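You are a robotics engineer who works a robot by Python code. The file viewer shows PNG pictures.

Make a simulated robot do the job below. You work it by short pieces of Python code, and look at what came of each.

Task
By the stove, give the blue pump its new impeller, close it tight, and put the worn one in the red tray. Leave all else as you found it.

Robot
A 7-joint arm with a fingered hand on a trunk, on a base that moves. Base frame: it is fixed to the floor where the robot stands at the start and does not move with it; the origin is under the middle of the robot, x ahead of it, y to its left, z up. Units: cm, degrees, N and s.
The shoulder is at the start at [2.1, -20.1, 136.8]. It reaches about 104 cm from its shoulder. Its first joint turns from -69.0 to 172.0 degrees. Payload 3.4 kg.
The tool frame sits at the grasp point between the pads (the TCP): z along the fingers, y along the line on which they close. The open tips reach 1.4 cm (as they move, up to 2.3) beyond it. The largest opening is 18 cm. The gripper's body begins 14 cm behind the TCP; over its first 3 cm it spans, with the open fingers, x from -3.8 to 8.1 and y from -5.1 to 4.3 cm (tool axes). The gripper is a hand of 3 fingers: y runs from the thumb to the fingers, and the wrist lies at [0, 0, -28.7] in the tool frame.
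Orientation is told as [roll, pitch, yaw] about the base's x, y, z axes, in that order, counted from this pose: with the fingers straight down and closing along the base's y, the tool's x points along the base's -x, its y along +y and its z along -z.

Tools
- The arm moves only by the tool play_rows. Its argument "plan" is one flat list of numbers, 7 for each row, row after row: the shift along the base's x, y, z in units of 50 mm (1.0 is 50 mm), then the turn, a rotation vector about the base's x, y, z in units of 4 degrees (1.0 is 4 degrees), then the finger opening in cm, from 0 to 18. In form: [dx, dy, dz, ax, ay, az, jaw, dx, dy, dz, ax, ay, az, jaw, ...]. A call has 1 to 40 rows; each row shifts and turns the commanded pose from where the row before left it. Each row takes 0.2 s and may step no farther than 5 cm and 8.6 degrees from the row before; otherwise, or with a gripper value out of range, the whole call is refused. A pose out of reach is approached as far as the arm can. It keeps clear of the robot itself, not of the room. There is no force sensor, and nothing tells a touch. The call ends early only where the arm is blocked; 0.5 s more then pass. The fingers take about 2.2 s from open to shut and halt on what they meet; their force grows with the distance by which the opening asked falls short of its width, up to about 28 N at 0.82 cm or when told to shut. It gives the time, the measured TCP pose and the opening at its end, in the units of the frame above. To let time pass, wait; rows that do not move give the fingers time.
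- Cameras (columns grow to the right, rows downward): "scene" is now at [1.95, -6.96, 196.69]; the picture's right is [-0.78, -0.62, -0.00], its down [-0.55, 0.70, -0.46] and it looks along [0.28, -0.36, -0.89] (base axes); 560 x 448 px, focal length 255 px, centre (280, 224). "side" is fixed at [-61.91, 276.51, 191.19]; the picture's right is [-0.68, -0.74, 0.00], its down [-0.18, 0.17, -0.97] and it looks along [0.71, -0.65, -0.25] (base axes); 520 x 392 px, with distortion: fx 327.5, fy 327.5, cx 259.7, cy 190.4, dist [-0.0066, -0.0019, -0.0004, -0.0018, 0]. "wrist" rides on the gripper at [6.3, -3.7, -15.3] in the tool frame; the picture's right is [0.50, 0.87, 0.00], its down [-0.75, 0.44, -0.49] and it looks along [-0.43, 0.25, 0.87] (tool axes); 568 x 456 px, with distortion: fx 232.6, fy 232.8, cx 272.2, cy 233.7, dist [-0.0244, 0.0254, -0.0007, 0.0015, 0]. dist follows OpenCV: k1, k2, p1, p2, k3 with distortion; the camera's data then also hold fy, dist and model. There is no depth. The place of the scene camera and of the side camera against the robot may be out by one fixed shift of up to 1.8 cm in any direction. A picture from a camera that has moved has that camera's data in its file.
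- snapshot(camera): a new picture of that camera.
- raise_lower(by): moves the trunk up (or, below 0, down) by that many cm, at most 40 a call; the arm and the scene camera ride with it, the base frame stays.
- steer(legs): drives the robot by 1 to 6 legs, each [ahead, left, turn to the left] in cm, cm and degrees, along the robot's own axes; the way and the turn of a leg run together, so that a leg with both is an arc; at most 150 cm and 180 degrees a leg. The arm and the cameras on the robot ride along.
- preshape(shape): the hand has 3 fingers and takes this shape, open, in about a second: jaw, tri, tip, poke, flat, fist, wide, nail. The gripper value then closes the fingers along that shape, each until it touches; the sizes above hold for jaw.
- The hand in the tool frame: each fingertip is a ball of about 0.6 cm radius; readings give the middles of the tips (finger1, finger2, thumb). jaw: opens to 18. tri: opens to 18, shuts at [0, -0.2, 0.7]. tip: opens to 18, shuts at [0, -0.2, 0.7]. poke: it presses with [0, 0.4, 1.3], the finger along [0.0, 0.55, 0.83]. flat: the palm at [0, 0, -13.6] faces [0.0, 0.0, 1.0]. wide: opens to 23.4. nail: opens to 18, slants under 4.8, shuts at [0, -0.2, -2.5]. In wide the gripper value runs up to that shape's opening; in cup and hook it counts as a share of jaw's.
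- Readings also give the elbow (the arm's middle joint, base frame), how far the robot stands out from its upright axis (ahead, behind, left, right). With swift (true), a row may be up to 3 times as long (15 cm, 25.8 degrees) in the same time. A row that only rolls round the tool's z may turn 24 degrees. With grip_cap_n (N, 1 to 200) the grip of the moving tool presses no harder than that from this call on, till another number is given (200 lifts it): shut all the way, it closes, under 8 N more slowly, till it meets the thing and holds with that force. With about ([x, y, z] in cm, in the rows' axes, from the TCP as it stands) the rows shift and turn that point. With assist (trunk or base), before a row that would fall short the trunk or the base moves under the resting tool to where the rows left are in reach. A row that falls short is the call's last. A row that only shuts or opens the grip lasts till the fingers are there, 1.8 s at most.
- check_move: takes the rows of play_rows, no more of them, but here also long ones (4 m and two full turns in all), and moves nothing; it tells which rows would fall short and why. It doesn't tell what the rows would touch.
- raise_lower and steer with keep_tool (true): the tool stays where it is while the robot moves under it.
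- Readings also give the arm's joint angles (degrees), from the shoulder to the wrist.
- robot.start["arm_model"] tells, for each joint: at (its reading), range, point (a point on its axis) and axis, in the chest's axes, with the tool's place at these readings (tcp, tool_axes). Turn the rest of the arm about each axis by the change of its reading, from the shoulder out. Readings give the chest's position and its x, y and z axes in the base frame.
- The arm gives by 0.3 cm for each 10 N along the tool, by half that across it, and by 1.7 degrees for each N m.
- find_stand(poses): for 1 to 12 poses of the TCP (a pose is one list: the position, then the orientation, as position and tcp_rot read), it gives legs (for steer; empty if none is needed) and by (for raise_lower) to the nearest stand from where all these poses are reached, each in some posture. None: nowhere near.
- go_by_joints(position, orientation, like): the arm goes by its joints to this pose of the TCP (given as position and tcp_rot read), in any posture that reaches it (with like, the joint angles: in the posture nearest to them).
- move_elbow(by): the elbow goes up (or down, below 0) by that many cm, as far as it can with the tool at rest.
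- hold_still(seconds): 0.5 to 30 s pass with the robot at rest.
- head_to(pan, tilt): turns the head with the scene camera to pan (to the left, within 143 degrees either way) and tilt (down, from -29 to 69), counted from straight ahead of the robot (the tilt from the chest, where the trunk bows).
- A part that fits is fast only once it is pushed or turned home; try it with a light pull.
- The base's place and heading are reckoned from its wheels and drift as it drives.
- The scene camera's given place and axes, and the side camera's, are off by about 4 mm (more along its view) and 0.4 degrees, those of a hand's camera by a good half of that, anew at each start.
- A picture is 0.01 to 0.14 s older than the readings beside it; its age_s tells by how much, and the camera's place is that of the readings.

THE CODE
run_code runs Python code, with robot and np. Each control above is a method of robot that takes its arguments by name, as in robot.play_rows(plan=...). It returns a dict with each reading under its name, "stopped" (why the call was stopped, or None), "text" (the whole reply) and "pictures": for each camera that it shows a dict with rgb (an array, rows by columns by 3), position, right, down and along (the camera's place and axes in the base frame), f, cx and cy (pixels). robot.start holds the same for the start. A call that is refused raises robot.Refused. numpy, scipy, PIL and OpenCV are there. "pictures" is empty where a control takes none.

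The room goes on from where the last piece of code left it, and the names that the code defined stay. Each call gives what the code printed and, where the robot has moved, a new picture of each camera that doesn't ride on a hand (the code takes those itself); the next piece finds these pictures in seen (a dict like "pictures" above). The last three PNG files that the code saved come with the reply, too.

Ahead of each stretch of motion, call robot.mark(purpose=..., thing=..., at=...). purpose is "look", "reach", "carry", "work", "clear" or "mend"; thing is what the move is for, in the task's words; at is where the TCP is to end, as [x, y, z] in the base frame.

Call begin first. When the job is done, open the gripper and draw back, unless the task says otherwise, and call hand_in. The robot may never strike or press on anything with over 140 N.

Request:
begin()

```text
The code runs in /workdir/runs/start0.
t: 0.0
position: [28.44, -56.95, 94.68]
tcp_rot: [0.1, 0.1, 0.0]
gripper_width: 17.99
shape: jaw
fingertips: [[8.37, 4.78, 0.73], [-8.26, 4.77, 0.74], [0.0, -9.57, 0.74]]
joint angles: [-10.6, 119.2, -46.4, 103.6, -58.1, 32.6, 75.6]
elbow: [7.31, -54.75, 152.76]
trunk travel left (down, up): [-47.4, 6.9]
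robot x, y, heading: [-0.14, 0.2, -0.0]
stands out: [37.6, 25.7, 24.0, 68.4]
chest position: [0.16, -0.81, 136.69]
chest axes: [[1.0, 0.0, -0.0037], [0.0, 1.0, 0.0065], [0.0037, -0.0065, 1.0]]
head pan, tilt: [-51.7, 62.6]
at 0 s; pictures: scene, side
```

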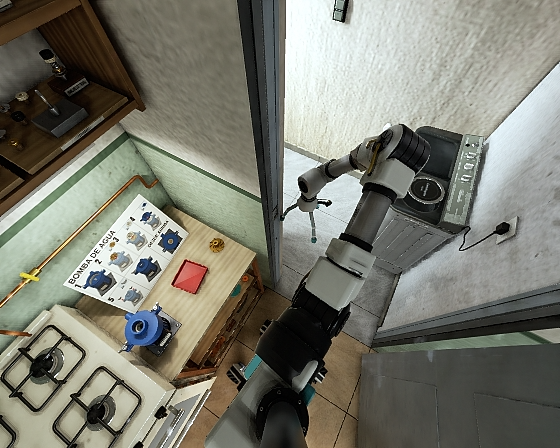

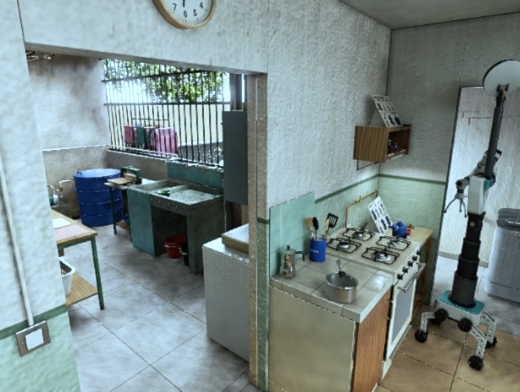

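```python
from PIL import Image
import cv2, json
S=robot.start
print({k:v for k,v in S.items() if k not in('pictures',)})
for k,p in S['pictures'].items():
    print(k,{a:b for a,b in p.items() if a!='rgb'})
def crop(p,box,s,name):
    im=Image.fromarray(p['rgb'] if isinstance(p,dict) else p).crop(box)
    im=im.resize((int(im.width*s),int(im.height*s)),Image.LANCZOS); im.save(name)
crop(S['pictures']['scene'],(50,170,290,390),4.5,'a.png')
crop(S['pictures']['side'],(330,170,470,300),6,'b.png')
```

```text
{'stopped': None, 'text': 't: 0.0\nposition: [28.44, -56.95, 94.68]\ntcp_rot: [0.1, 0.1, 0.0]\ngripper_width: 17.99\nshape: jaw\nfingertips: [[8.37, 4.78, 0.73], [-8.26, 4.77, 0.74], [0.0, -9.57, 0.74]]\njoint angles: [-10.6, 119.2, -46.4, 103.6, -58.1, 32.6, 75.6]\nelbow: [7.31, -54.75, 152.76]\ntrunk travel left (down, up): [-47.4, 6.9]\nrobot x, y, heading: [-0.14, 0.2, -0.0]\nstands out: [37.6, 25.7, 24.0, 68.4]\nchest position: [0.16, -0.81, 136.69]\nchest axes: [[1.0, 0.0, -0.0037], [0.0, 1.0, 0.0065], [0.0037, -0.0065, 1.0]]\nhead pan, tilt: [-51.7, 62.6]', 't': 0.0, 'position': [28.44, -56.95, 94.68], 'tcp_rot': [0.1, 0.1, 0.0], 'gripper_width': 17.99, 'shape': 'jaw', 'fingertips': [[8.37, 4.78, 0.73], [-8.26, 4.77, 0.74], [0.0, -9.57, 0.74]], 'joint angles': [-10.6, 119.2, -46.4, 103.6, -58.1, 32.6, 75.6], 'elbow': [7.31, -54.75, 152.76], 'trunk travel left (down, up)': [-47.4, 6.9], 'robot x, y, heading': [-0.14, 0.2, -0.0], 'stands out': [37.6, 25.7, 24.0, 68.4], 'chest position': [0.16, -0.81, 136.69], 'chest axes': [[1.0, 0.0, -0.0037], [0.0, 1.0, 0.0065], [0.0037, -0.0065, 1.0]], 'head pan, tilt': [-51.7, 62.6], 'arm_model': {'at': [-10.64, 119.19, -46.39, 103.61, -58.14, 32.6, 75.64], 'range': [[-66.0, 170.0], [-23.0, 147.0], [-147.0, 147.0], [2.0, 144.0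], [-164.0, 164.0], [-115.0, 115.0], [-172.0, 172.0]], 'point': [[1.83, -11.72, 0.14], [1.83, -19.21, 0.18], [2.87, -29.25, 5.78], [7.08, -53.83, 16.45], [13.75, -58.45, 7.87], [28.08, -55.48, -12.46], [28.11, -55.54, -17.96]], 'axis': [[0.0, -1.0, 0.0065], [-0.983, 0.0012, 0.1835], [0.0895, -0.8699, 0.485], [0.8222, 0.3393, 0.4569], [0.5252, -0.1431, -0.8388], [0.2479, 0.9687, -0.0101], [0.0039, -0.0114, -0.9999]], 'slides': [False, False, False, False, False, False, False], 'tcp': [28.2, -55.8, -41.18], 'tool_axes': [[-1.0, -0.0002, -0.0039], [-0.0002, 0.9999, -0.0114], [0.0039, -0.0114, -0.9999]]}}
scene {'position': array([  1.95,  -6.96, 196.69]), 'right': array([-0.7847, -0.6198, -0.0031]), 'down': array([-0.5508,  0.6995, -0.4553]), 'along': array([ 0.2843, -0.3556, -0.8903]), 'f': 255.0, 'cx': 280.0, 'cy': 224.0, 'age_s': 0.041}
wrist {'position': array([ 22.15, -60.89, 109.96]), 'right': array([-5.004e-01,  8.658e-01,  5.000e-04]), 'down': array([0.7531, 0.4349, 0.4936]), 'along': array([ 0.4271,  0.2474, -0.8696]), 'f': 232.6, 'cx': 272.2, 'cy': 233.7, 'fy': 232.8, 'dist': array([-0.0244,  0.0254, -0.0007,  0.0015,  0.    ]), 'model': 'radial', 'age_s': 0.02}
side {'position': array([-61.91, 276.51, 191.19]), 'right': array([-0.6757, -0.7371,  0.    ]), 'down': array([-0.1816,  0.1665, -0.9692]), 'along': array([ 0.7144, -0.6549, -0.2463]), 'f': 327.5, 'cx': 259.7, 'cy': 190.4, 'fy': 327.5, 'dist': array([-0.0066, -0.0019, -0.0004, -0.0018,  0.    ]), 'model': 'radial', 'age_s': 0.076}
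at 0 s; pictures: a.png, b.png
```

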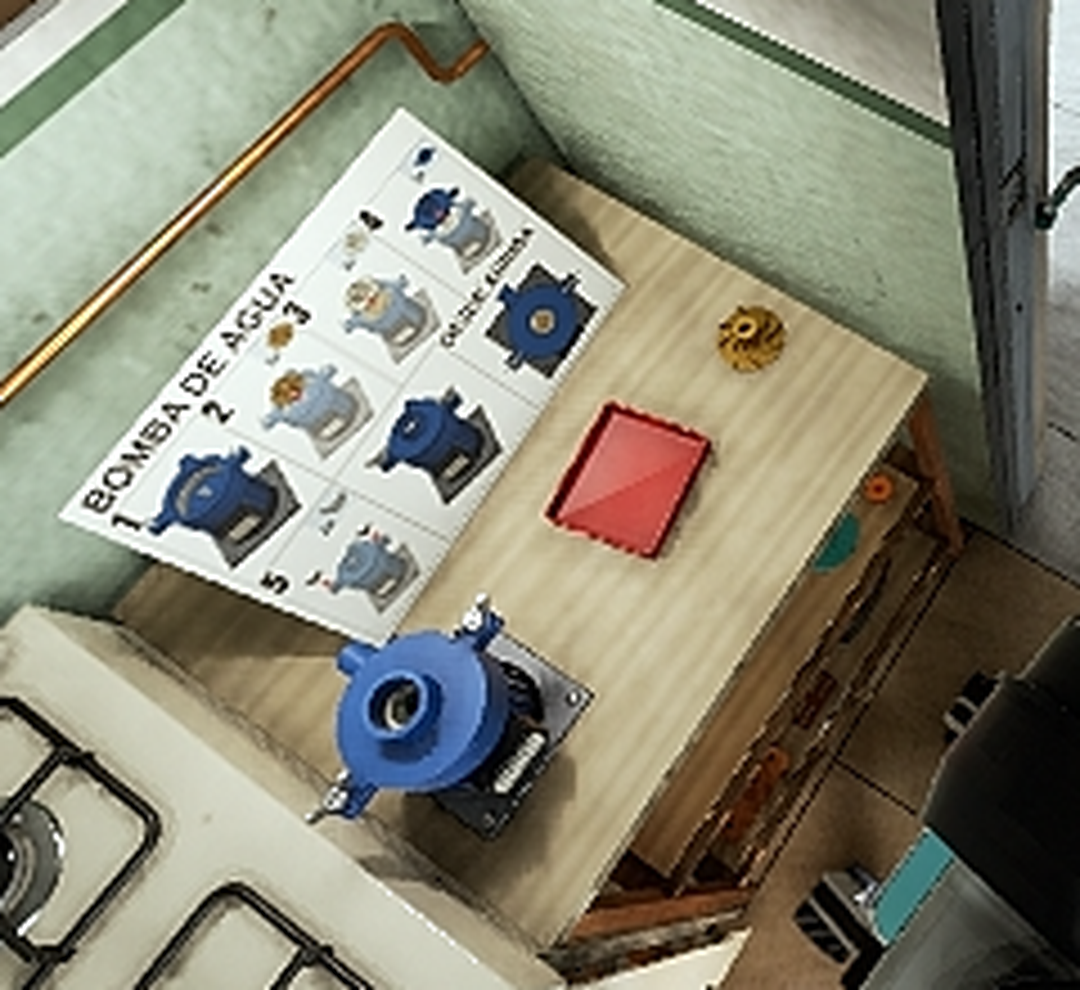

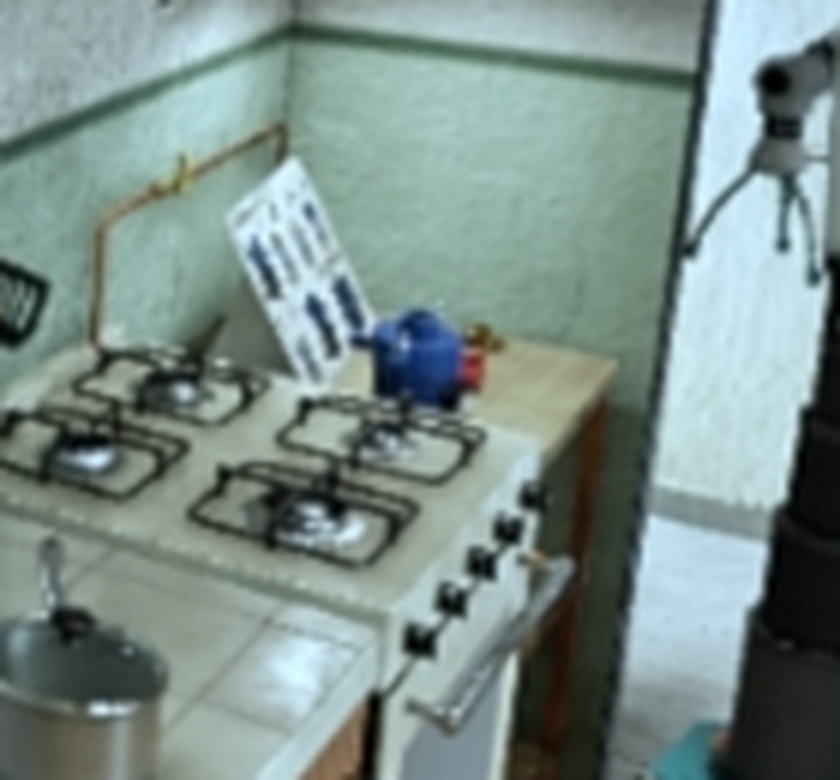

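```python
from scipy.spatial.transform import Rotation as Rot
def ray(p,u,v):
    if 'dist' in p:
        K=np.array([[p['f'],0,p['cx']],[0,p.get('fy',p['f']),p['cy']],[0,0,1]])
        x,y=cv2.undistortPoints(np.array([[[u,v]]],float),K,np.array(p['dist'],float))[0,0]
    else: x,y=(u-p['cx'])/p['f'],(v-p['cy'])/p['f']
    d=x*np.array(p['right'])+y*np.array(p['down'])+np.array(p['along'])
    return np.array(p['position'],float),d/np.linalg.norm(d)
def proj(p,X):
    X=np.atleast_2d(np.array(X,float))-p['position']
    c=np.stack([X@p['right'],X@p['down'],X@p['along']],1)
    K=np.array([[p['f'],0,p['cx']],[0,p.get('fy',p['f']),p['cy']],[0,0,1]])
    uv,_=cv2.projectPoints(c,np.zeros(3),np.zeros(3),K,np.array(p.get('dist',np.zeros(5)),float))
    return uv.reshape(-1,2)
def onz(p,u,v,z):
    o,d=ray(p,u,v); return o+d*(z-o[2])/d[2]
def tri(*obs):
    A=np.zeros((3,3));b=np.zeros(3);rs=[]
    for p,u,v in obs:
        o,d=ray(p,u,v);M=np.eye(3)-np.outer(d,d);A+=M;b+=M@o;rs.append((o,M))
    X=np.linalg.solve(A,b)
    return X.round(2),[round(float(np.linalg.norm(M@(X-o))),2) for o,M in rs]
sc=S['pictures']['scene'];sd=S['pictures']['side']
A=lambda x,y:(50+x/4.5-.5,170+y/4.5-.5)
B=lambda x,y:(330+x/6-.5,170+y/6-.5)
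print('imp',tri((sc,*A(750,338)),(sd,*B(482,338))))
print('corner',tri((sc,*A(928,375)),(sd,*B(620,360))))
print('pump top',tri((sc,*A(400,702)),(sd,*B(418,316))))
print('poster tl',tri((sc,*A(58,516)),(sd,*B(226,217))))
print('poster tr',tri((sc,*A(402,108)),(sd,*B(294,156))))
crop(S['pictures']['wrist'],(0,0,568,456),1.7,'a.png')
crop(sc,(0,0,560,448),2,'b.png')
```

```text
imp (array([ 56.07, -24.63,  82.61]), [0.37, 0.37])
corner (array([ 38.51, -33.49,  81.64]), [0.3, 0.3])
pump top (array([48.36, 17.67, 98.57]), [0.44, 0.44])
poster tl (array([ 75.6 ,  23.26, 108.06]), [0.2, 0.2])
poster tr (array([ 86.38, -17.2 , 107.51]), [0.4, 0.4])
at 0 s; pictures: a.png, b.png
```

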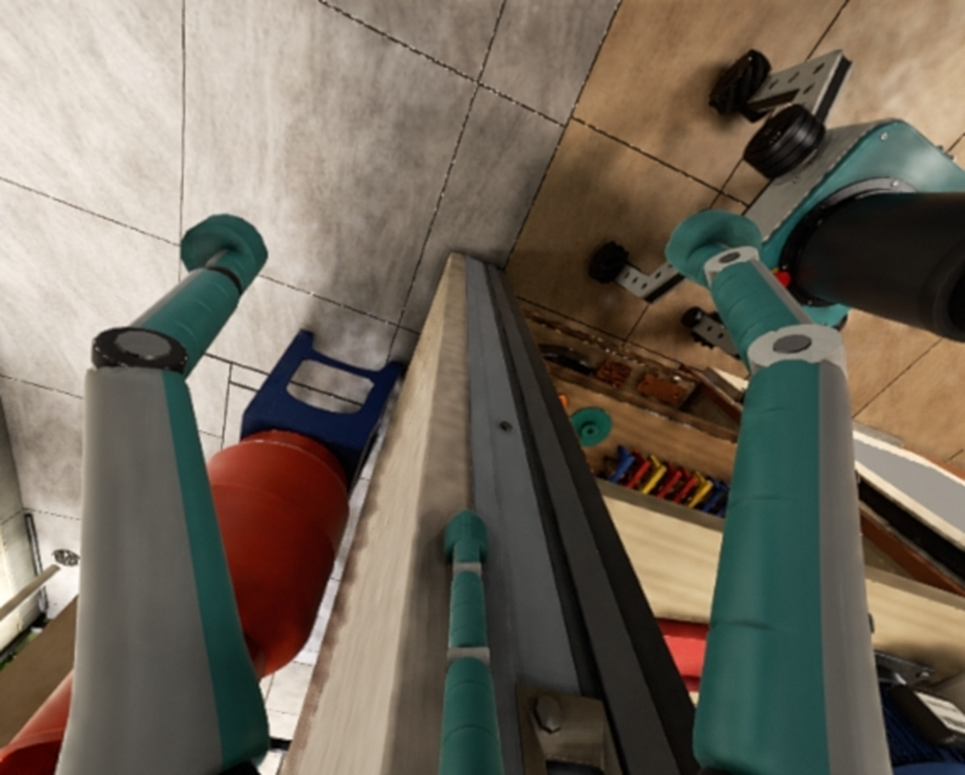

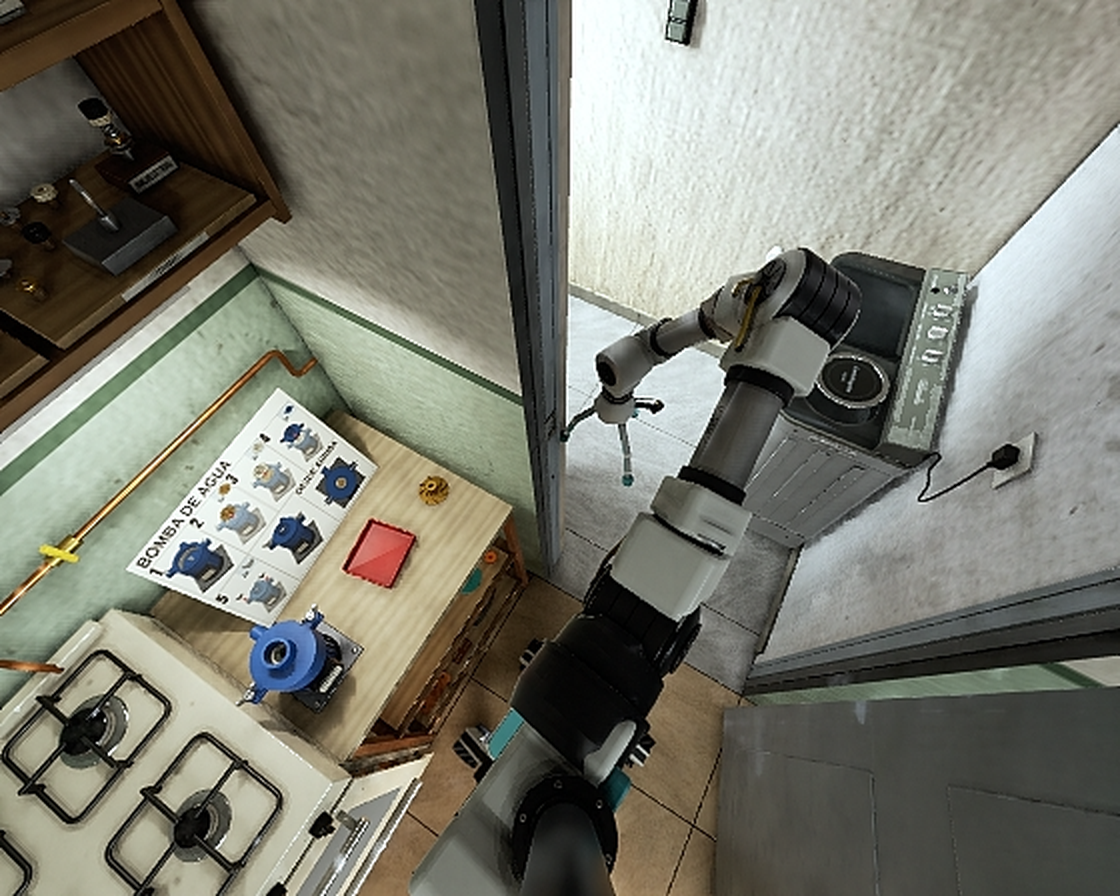

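```python
wr=S['pictures']['wrist']
H=lambda x,y:(x/2-.25,y/2-.25)
W=lambda x,y:(x/1.7-.2,y/1.7-.2)
for n,pt in dict(fr_in=(528,580),fr_mid=(549,578),fr_out=(563,560),fr2=(747,690),fr2b=(752,662),door=(722,712)).items():
    print(n,onz(sc,*H(*pt),0).round(1))
for n,pt in dict(a=(450,254),b=(466,256),c=(498,268),d=(506,266)).items():
    print(n,onz(wr,*W(*pt),0).round(1))
for n,pt in dict(tc1=(928,375),tc2=(535,155),tc3=(555,945),tc4=(110,610),tray1=(612,402),tray2=(712,438),tray3=(655,557),tray4=(546,517),pl1=(596,692),pl2=(495,840),po1=(628,285),po2=(385,643)).items():
    print(n,onz(sc,*A(*pt),81.3).round(1))
print('shelf',tri((sc,*H(290,218)),(sd,409,153)))
for z in (95,100,120,140,160,180):
    print(z,proj(sc,[[33,-41,z],[35,-52,z]]).round(0).tolist())
AM=S['arm_model']
def fk(q,r):
    C=np.array(r['chest axes']).T; c=np.array(r['chest position'])
    R=np.eye(3);t=np.zeros(3);pts=[]
    for i in range(7):
        p=np.array(AM['point'][i]);a=np.array(AM['axis'][i]);a=a/np.linalg.norm(a)
        pts.append(R@p+t)
        Ri=Rot.from_rotvec(a*np.radians(q[i]-AM['at'][i])).as_matrix()
        t=t+R@(p-Ri@p);R=R@Ri
    pts.append(R@np.array(AM['tcp'])+t)
    return np.array(pts)@C.T+c, C@R@np.array(AM['tool_axes']).T
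print(fk(S['joint angles'],S))
crop(sc,(60,185,190,320),8,'a.png')
crop(sc,(110,295,190,365),13,'b.png')
```

```text
fr_in [ 39.5 -33.5   0. ]
fr_mid [ 33.7 -39.    0. ]
fr_out [ 33.7 -47.8   0. ]
fr2 [-44.9 -51.6   0. ]
fr2b [-41.8 -60.7   0. ]
door [-41.5 -40.2   0. ]
a [ 40.  -54.6   0. ]
b [ 38.3 -50.6   0. ]
c [ 36.6 -41.6   0. ]
d [ 35.1 -40.    0. ]
tc1 [ 38.3 -33.6  81.3]
tc2 [ 92.7 -25.8  81.3]
tc3 [29.5 25.8 81.3]
tc4 [85.  34.1 81.3]
tray1 [ 62.6 -10.6  81.3]
tray2 [ 51.4 -14.4  81.3]
tray3 [47.1 -2.3 81.3]
tray4 [58.6  1.8 81.3]
pl1 [42.2  9.8 81.3]
pl2 [39.9 23.8 81.3]
po1 [ 71.5 -21.   81.3]
po2 [61.4 19.4 81.3]
shelf (array([ 67.25, -30.48, 149.96]), [0.19, 0.19])
95 [[273.0, 236.0], [285.0, 217.0]]
100 [[273.0, 231.0], [285.0, 211.0]]
120 [[271.0, 207.0], [286.0, 184.0]]
140 [[269.0, 170.0], [287.0, 144.0]]
160 [[265.0, 109.0], [289.0, 79.0]]
180 [[257.0, -13.0], [293.0, -43.0]]
(array([[  1.990518  , -12.53091   , 136.747049  ],
       [  1.99067206, -20.02117   , 136.73836398],
       [  3.04785847, -30.09658695, 142.27172275],
       [  7.29035056, -54.74419158, 152.77331105],
       [ 13.93322571, -59.31214762, 144.14412814],
       [ 28.20449403, -56.21956306, 123.79051019],
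       [ 28.21798072, -56.24363694, 118.29001649],
       [ 28.23825641, -56.35193748,  95.06799838]]), array([[-1.00001405e+00, -2.18760119e-04,  8.97527222e-04],
       [-1.54615538e-04,  9.99974266e-01, -4.86751589e-03],
       [-8.98608699e-04, -4.86690886e-03, -9.99988309e-01]]))
at 0 s; pictures: a.png, b.png
```

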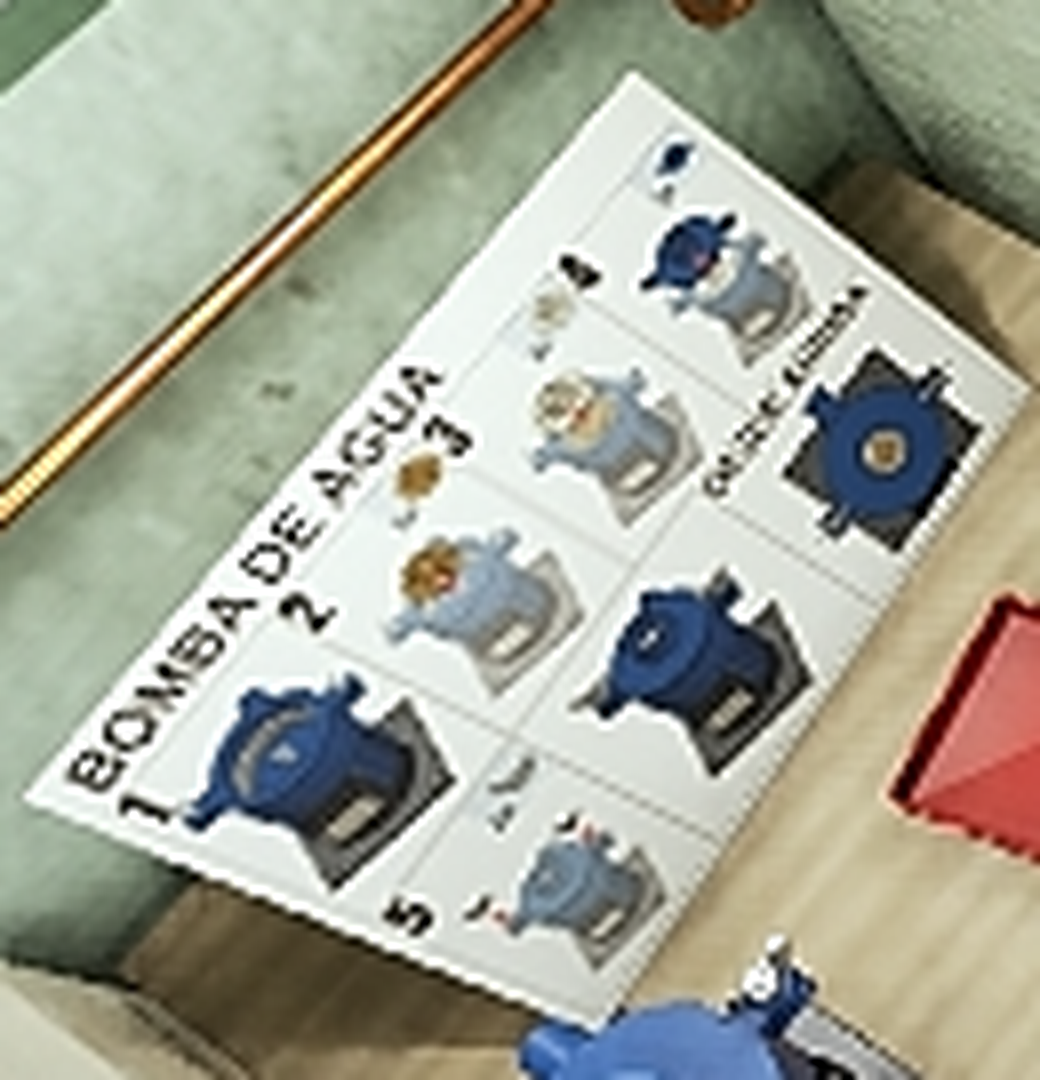

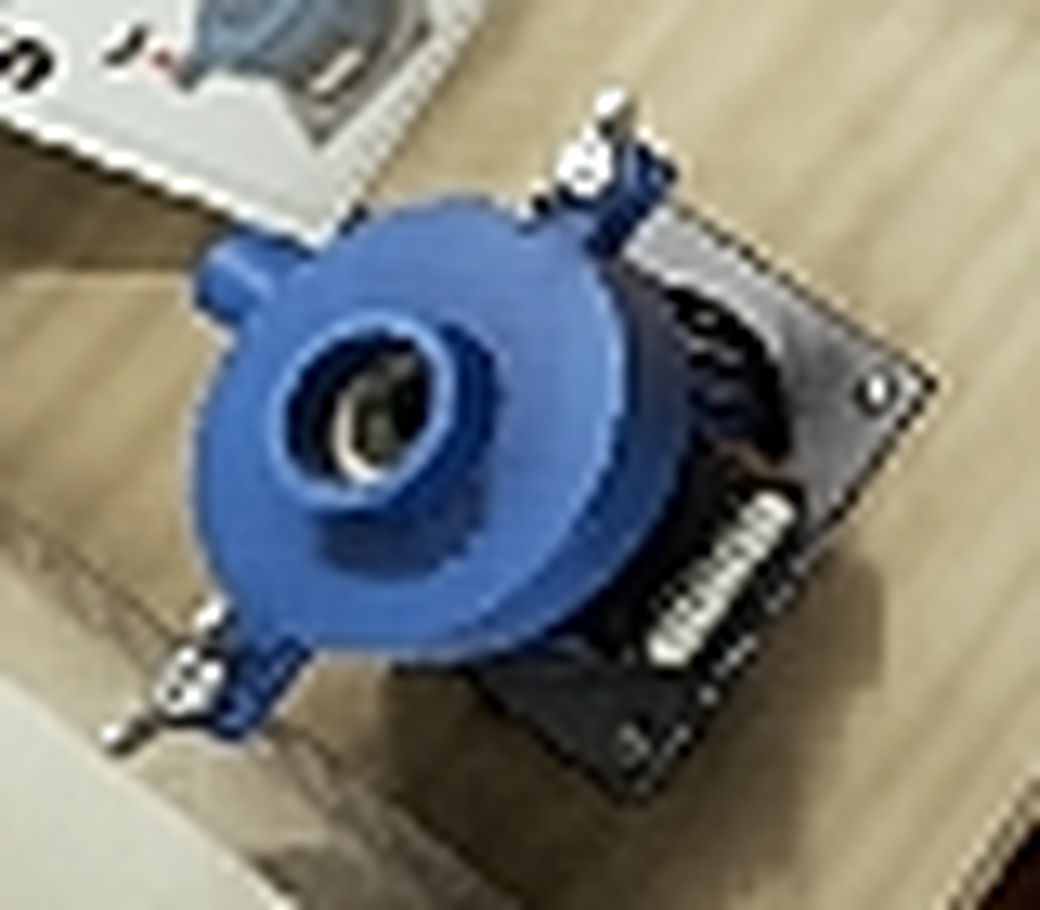

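```python
crop(sd,(370,230,520,392),6,'a.png')
crop(sc,(140,310,400,448),4,'b.png')
print('stove front corner',tri((sc,*H(348,775)),(sd,*B(540,440))))
for n,pt in dict(w1=(421,341),w2=(475,369),w3=(491,347),w4=(440,322)).items(): print(n,onz(sd,*pt,0).round(1))
print('wheel',onz(sc,*H(470,748),5),onz(sc,*H(530,655),5))
for n,pt in dict(sA=(385,612),sB=(540,440)).items(): print(n,onz(sd,*B(*pt),90).round(1))
print('handle',tri((sc,*H(352,822)),(sd,*B(566,568))))
print(robot.find_stand(poses=[[48,18,100,0,0,0],[56,-24.6,84,0,0,0],[55,-6,85,0,0,0],[42,-12,83,0,0,0]]))
```

```text
stove front corner (array([26.72, 25.39, 88.92]), [1.17, 1.17])
w1 [19.3 16.8  0. ]
w2 [-21.4  18.3   0. ]
w3 [-23.3 -18.2   0. ]
w4 [ 17.8 -22.    0. ]
wheel [18.5302397  20.40193086  5.        ] [ 21.25485352 -13.2585123    5.        ]
sA [19.4 86.2 90. ]
sB [27.1 27.5 90. ]
handle (array([20.92, 33.07, 76.63]), [0.85, 0.85])
{'stopped': None, 'text': 'legs: []\nby: 0.0', 'legs': [], 'by': 0.0, 'pictures': {}}
at 0 s; pictures: scene, side, a.png, b.png
```

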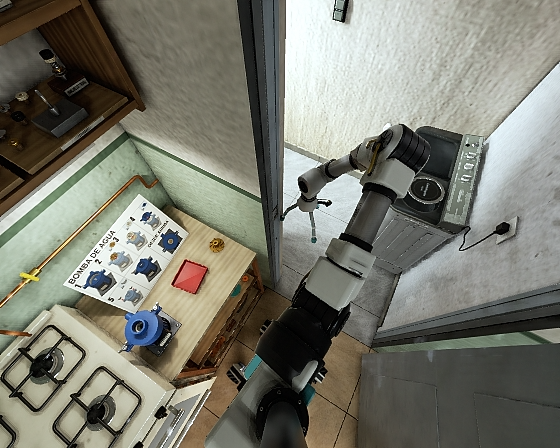

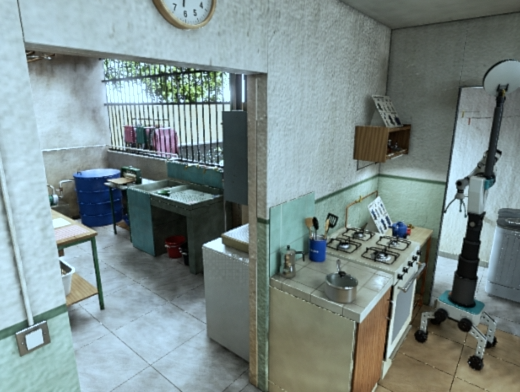

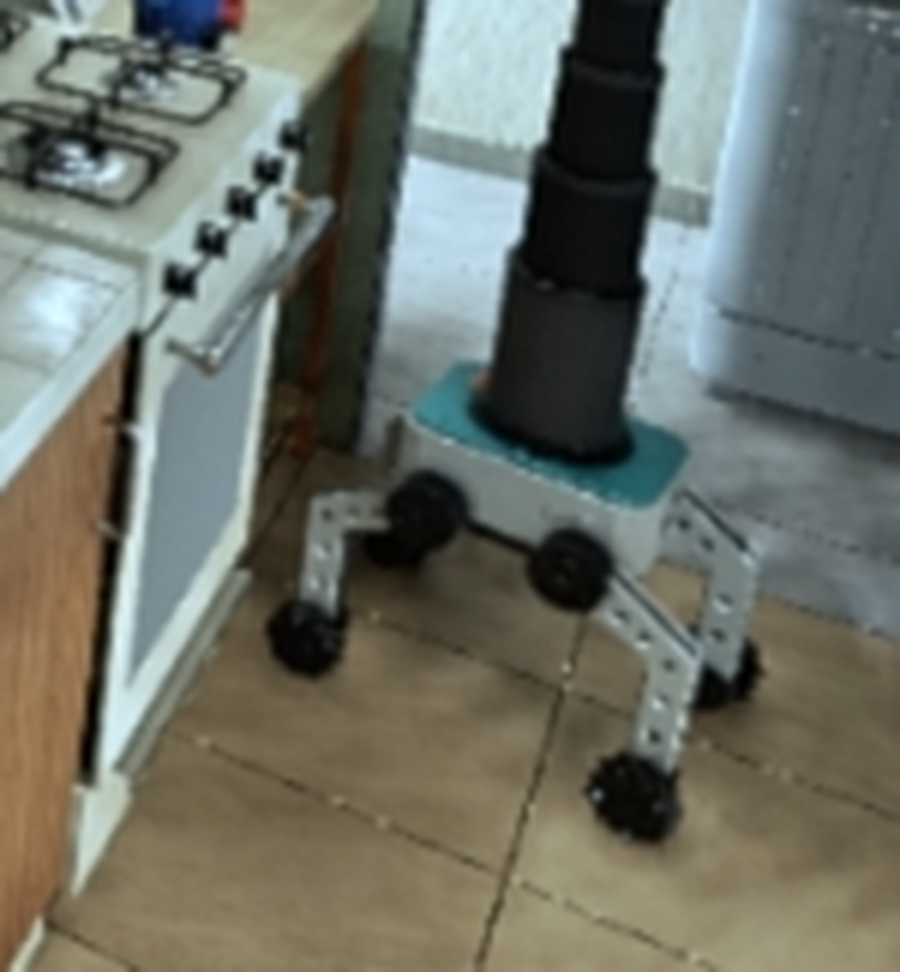

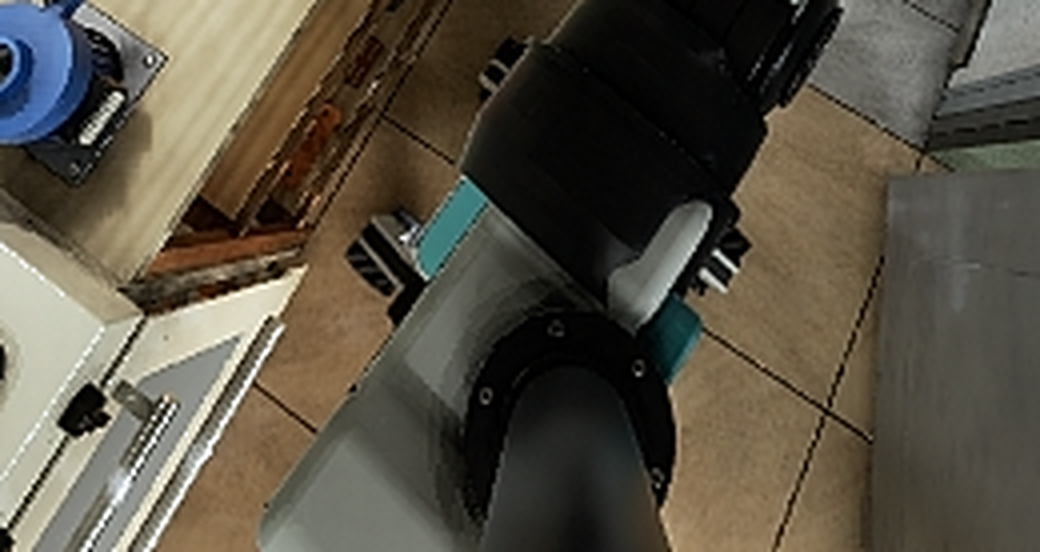

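```python
R0=np.diag([-1.,1,-1])
def Rof(rpy): return Rot.from_euler('xyz',rpy,degrees=True).as_matrix()@R0
def rpyof(R): return Rot.from_matrix(R@R0.T).as_euler('xyz',degrees=True)
def show(r):
    print({k:r.get(k) for k in ('t','stopped','position','tcp_rot','gripper_width','joint angles','elbow')})
print('door',onz(sc,*H(715,894),0))
robot.mark(purpose='reach',thing='blue pump',at=[22,-39,94.7])
r=robot.steer(legs=[[-6.5,2,0],[0,16,0]])
print(r['text']); last=r
```

```text
door [-64.36190765   3.36632217   0.        ]
t: 2.9
position: [21.89, -38.86, 94.72]
tcp_rot: [0.2, 0.0, 0.1]
gripper_width: 17.99
shape: jaw
fingertips: [[8.37, 4.78, 0.73], [-8.26, 4.77, 0.74], [0.0, -9.57, 0.74]]
joint angles: [-10.6, 119.1, -46.5, 103.5, -58.1, 32.7, 75.4]
elbow: [0.58, -36.8, 152.57]
trunk travel left (down, up): [-47.4, 6.9]
robot x, y, heading: [-6.64, 18.17, 0.5]
stands out: [37.6, 28.0, 26.1, 68.5]
chest position: [-6.35, 17.19, 136.79]
chest axes: [[1.0, 0.0033, -0.0037], [-0.0033, 1.0, 0.0062], [0.0037, -0.0062, 1.0]]
head pan, tilt: [-51.7, 62.6]
at 3 s; pictures: scene, side
```

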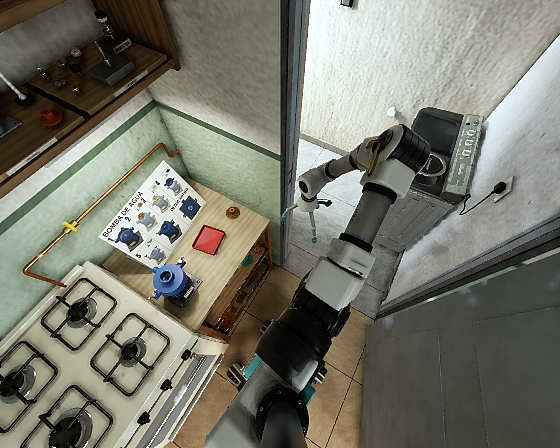

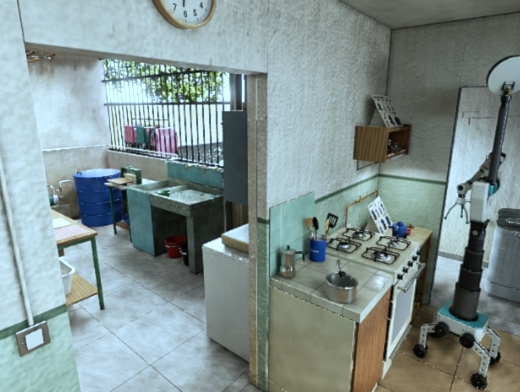

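```python
from scipy.interpolate import CubicSpline, PchipInterpolator
from scipy.spatial.transform import Slerp
cmd={'p':np.array(last['position'],float),'R':Rof(last['tcp_rot']),'g':18.0}
def rows_to(wps,v=3.5,w=7.5,ease=True,n=None):
    # wps: list of (pos, rpy, g); smooth path through them
    P=[cmd['p']];Rs=[cmd['R']];G=[cmd['g']]
    for p,o,g in wps:
        P.append(P[-1] if p is None else np.array(p,float));Rs.append(Rs[-1] if o is None else (Rof(o) if np.ndim(o)==1 else o));G.append(G[-1] if g is None else g)
    P=np.array(P);RR=Rot.from_matrix(np.array(Rs))
    seg=[max(np.linalg.norm(P[i+1]-P[i])/v,np.degrees((RR[i+1]*RR[i].inv()).magnitude())/w,.3) for i in range(len(P)-1)]
    T=np.r_[0,np.cumsum(seg)]
    N=n or int(np.ceil(T[-1]+(1 if ease and T[-1]>2 else 0)))
    wts=np.ones(N)
    if ease and N>3: wts[0]=wts[-1]=.55
    ts=np.r_[0,np.cumsum(wts)]/wts.sum()*T[-1]; ts[-1]=T[-1]
    fp=PchipInterpolator(T,P) if len(T)>2 else (lambda t:P[0]+np.outer(t/T[-1],P[1]-P[0]))
    ps=fp(ts);rs=Slerp(T,RR)(ts);gs=np.interp(ts,T,G)
    rows=[]
    for i in range(N):
        rows.append(list((ps[i+1]-ps[i])/5)+list(np.degrees((rs[i+1]*rs[i].inv()).as_rotvec())/4)+[float(gs[i+1])])
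    return rows
def play(rows,quiet=False,**kw):
    global last
    for i in range(0,len(rows),40):
        part=rows[i:i+40]
        r=robot.play_rows(plan=[float(x) for row in part for x in row],**kw)
        for row in part:
            cmd['p']=cmd['p']+np.array(row[:3])*5
            cmd['R']=Rot.from_rotvec(np.radians(np.array(row[3:6])*4)).as_matrix()@cmd['R']
            cmd['g']=row[6]
        last=r
        if r['stopped']:
            print('STOPPED',r['text']);break
    if not quiet:
        show(r);print('  cmd',cmd['p'].round(2),rpyof(cmd['R']).round(1),cmd['g'])
    return r
def go(p=None,o=None,g=None,v=3.5,w=7.5,n=None,**kw): return play(rows_to([(p,o,g)],v,w,n=n),**kw)
pics={}
def snap(name,cam='wrist',s=1.8,save='a.png'):
    r=robot.snapshot(camera=cam);p=r['pictures'][cam];pics[name]=p
    p['tcp']=np.array(last['position']);p['rpy']=np.array(last['tcp_rot'])
    if save: crop(p,(0,0,p['rgb'].shape[1],p['rgb'].shape[0]),s,save)
    return p
pics['sc0']=sc;pics['sd0']=sd;pics['sc1']=seen['scene']
rows=rows_to([([24,-27,100],None,None),([42,-8,104],[0,0,0],None)])
print(robot.check_move(plan=[float(x) for r_ in rows for x in r_])['text'])
robot.mark(purpose='reach',thing='wing nut of the blue pump',at=[42,-8,104])
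play(rows)
snap('w1')
```

```text
every row is in reach
fingertips at the last pose, as now bent (base frame): [[33.7, -3.0, 103.4], [50.3, -3.0, 103.4], [42.0, -17.4, 103.4]]
{'t': 6.7, 'stopped': None, 'position': [42.27, -7.84, 104.18], 'tcp_rot': [0.1, 0.0, 0.1], 'gripper_width': 17.99, 'joint angles': [-48.5, 139.4, 22.1, 102.7, -61.6, 50.9, 123.1], 'elbow': [19.79, -25.94, 154.27]}
  cmd [ 42.  -8. 104.] [0. 0. 0.] 18.0
at 7 s; pictures: scene, side, a.png
```

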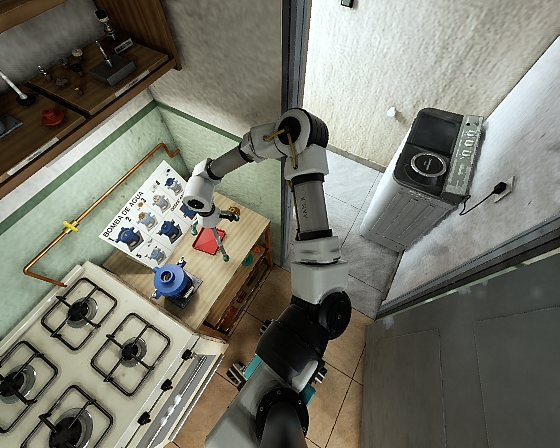

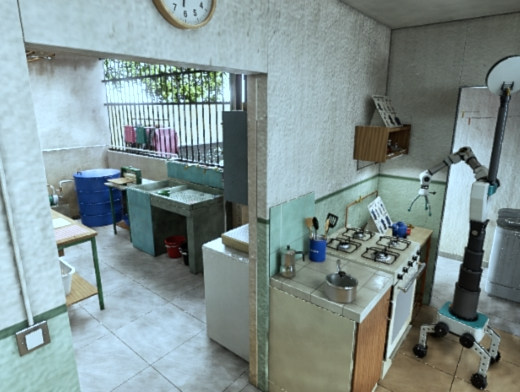

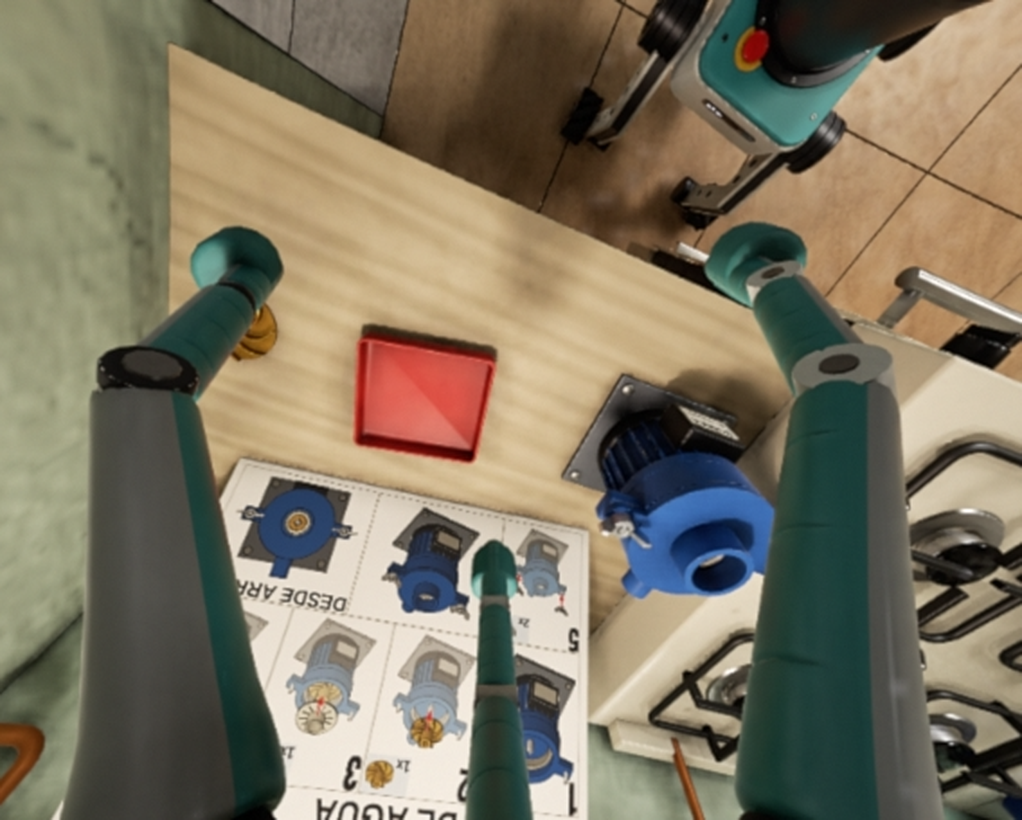

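```python
p=pics['w1']
im=Image.fromarray(p['rgb']).crop((115,250,335,456)).rotate(180).resize((1100,1030),Image.LANCZOS);im.save('a.png')
crop(p,(305,200,445,340),7,'b.png')
crop(pics['sc1'],(140,250,210,315),13,'c.png')
print(p['position'])
```

```text
[ 35.9  -11.56 119.39]
at 7 s; pictures: a.png, b.png, c.png
```

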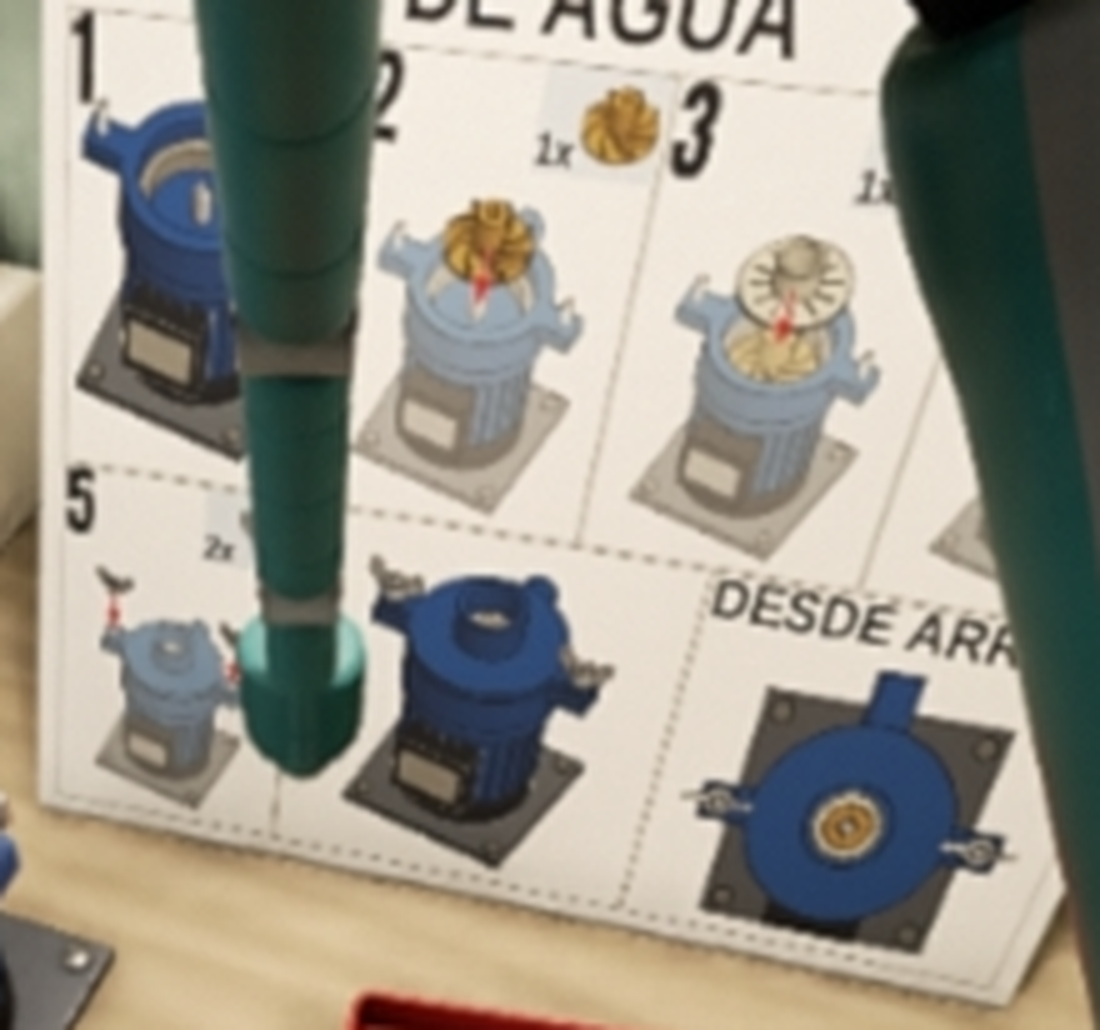

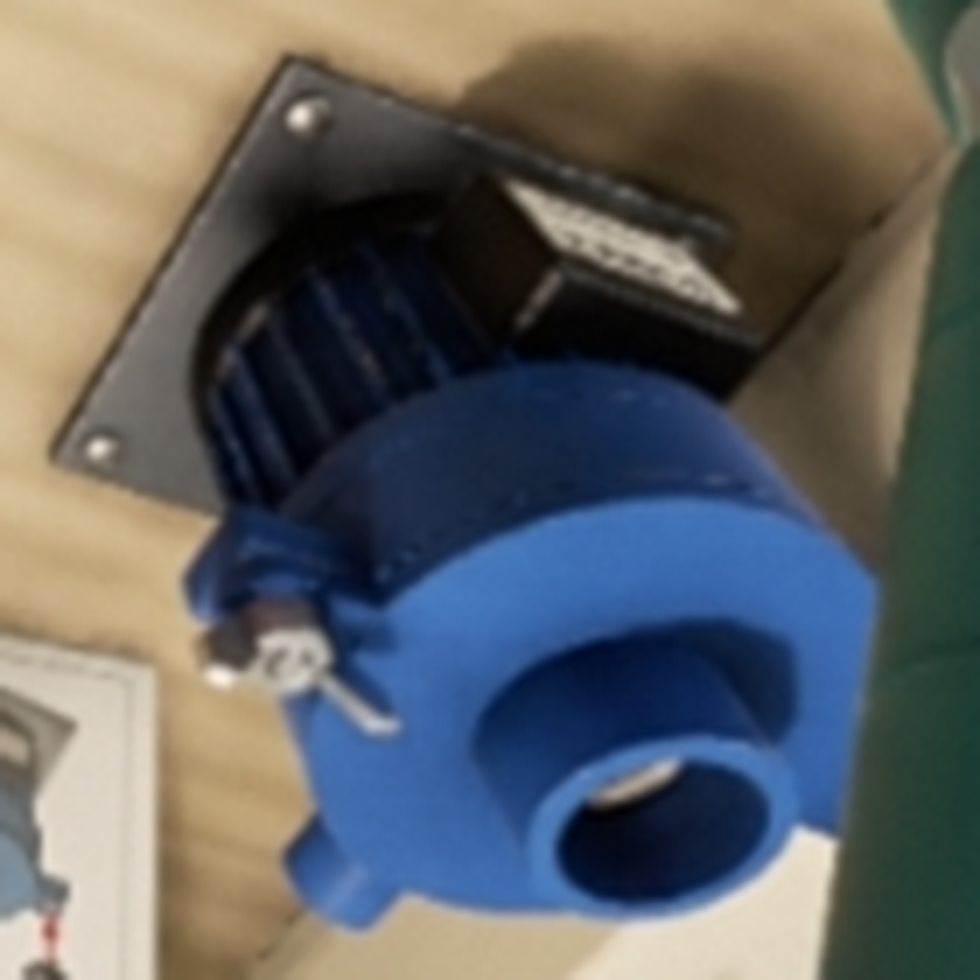

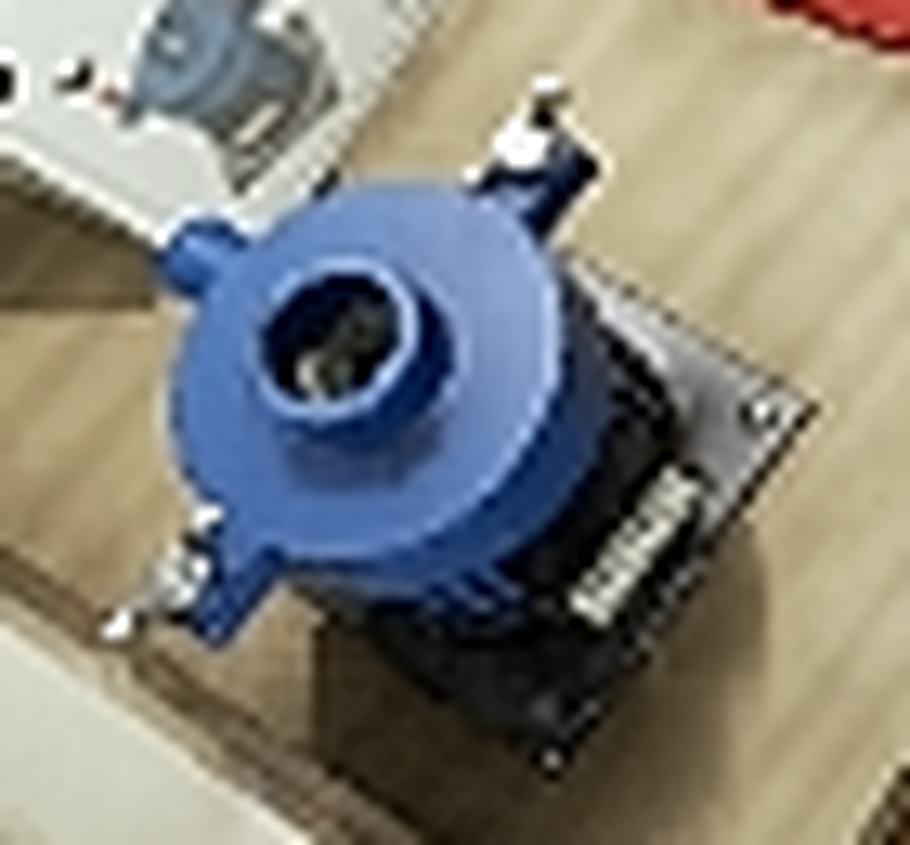

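```python
def C(box,s): return lambda x,y:(box[0]+x/s-.5,box[1]+y/s-.5)
a=C((305,200),7);b=C((140,250),13);c=C((110,295),13)
w1=pics['w1'];s1=pics['sc1']
print('nut1',tri((w1,*a(292,660)),(s1,*b(520,147)),(sc,*c(585,167))))
print('wing out',tri((w1,*a(222,675)),(s1,*b(547,90)),(sc,*c(612,105))))
print('wing in',tri((w1,*a(380,722)),(s1,*b(478,182)),(sc,*c(535,212))))
print('neck',tri((w1,*a(663,827)),(s1,*b(335,337)),(sc,*c(362,408))))
print('plate',tri((w1,*a(305,115)),(s1,*b(760,412)),(sc,*c(878,390))))
print('nut2',tri((s1,*b(185,578)),(sc,*c(190,680))), onz(s1,*b(185,578),96.5),onz(sc,*c(190,680),96.5))
print('table corner',tri((w1,169/1.8,44/1.8),(sc,*A(928,375))))
```

```text
nut1 (array([51.04, 10.42, 93.79]), [0.62, 0.26, 0.51])
wing out (array([51.35,  8.57, 94.82]), [0.7, 0.3, 0.53])
wing in (array([50.63, 12.  , 95.  ]), [0.71, 0.3, 0.49])
neck (array([49.63, 18.2 , 96.  ]), [0.52, 0.29, 0.45])
plate (array([45.15, 11.73, 77.17]), [0.19, 0.3, 0.43])
nut2 (array([46.89, 25.51, 96.73]), [0.07, 0.07]) [46.92654003 25.51996568 96.5       ] [47.06059942 25.61755061 96.5       ]
table corner (array([ 39.15, -34.11,  81.16]), [0.85, 0.85])
at 7 s; pictures: none, as the robot has not moved
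```

```python
robot.mark(purpose='reach',thing='near wing nut',at=[49.5,10,105])
go([49.5,10,105],[0,0,-22],14)
p=snap('w2')
print(proj(p,[[51,10.4,94],[49.6,18.2,96]]))
```

```text
{'t': 8.3, 'stopped': None, 'position': [47.28, 4.83, 105.05], 'tcp_rot': [0.0, 0.1, -15.5], 'gripper_width': 14.72, 'joint angles': [-66.2, 147.1, 49.4, 91.4, -69.0, 64.0, 152.2], 'elbow': [27.31, -20.99, 148.44]}
  cmd [ 49.5  10.  105. ] [  0.   0. -22.] 14.0
[[308.16109208 215.67654366]
 [376.74814116 227.39272861]]
at 8 s; pictures: scene, side, a.png
```

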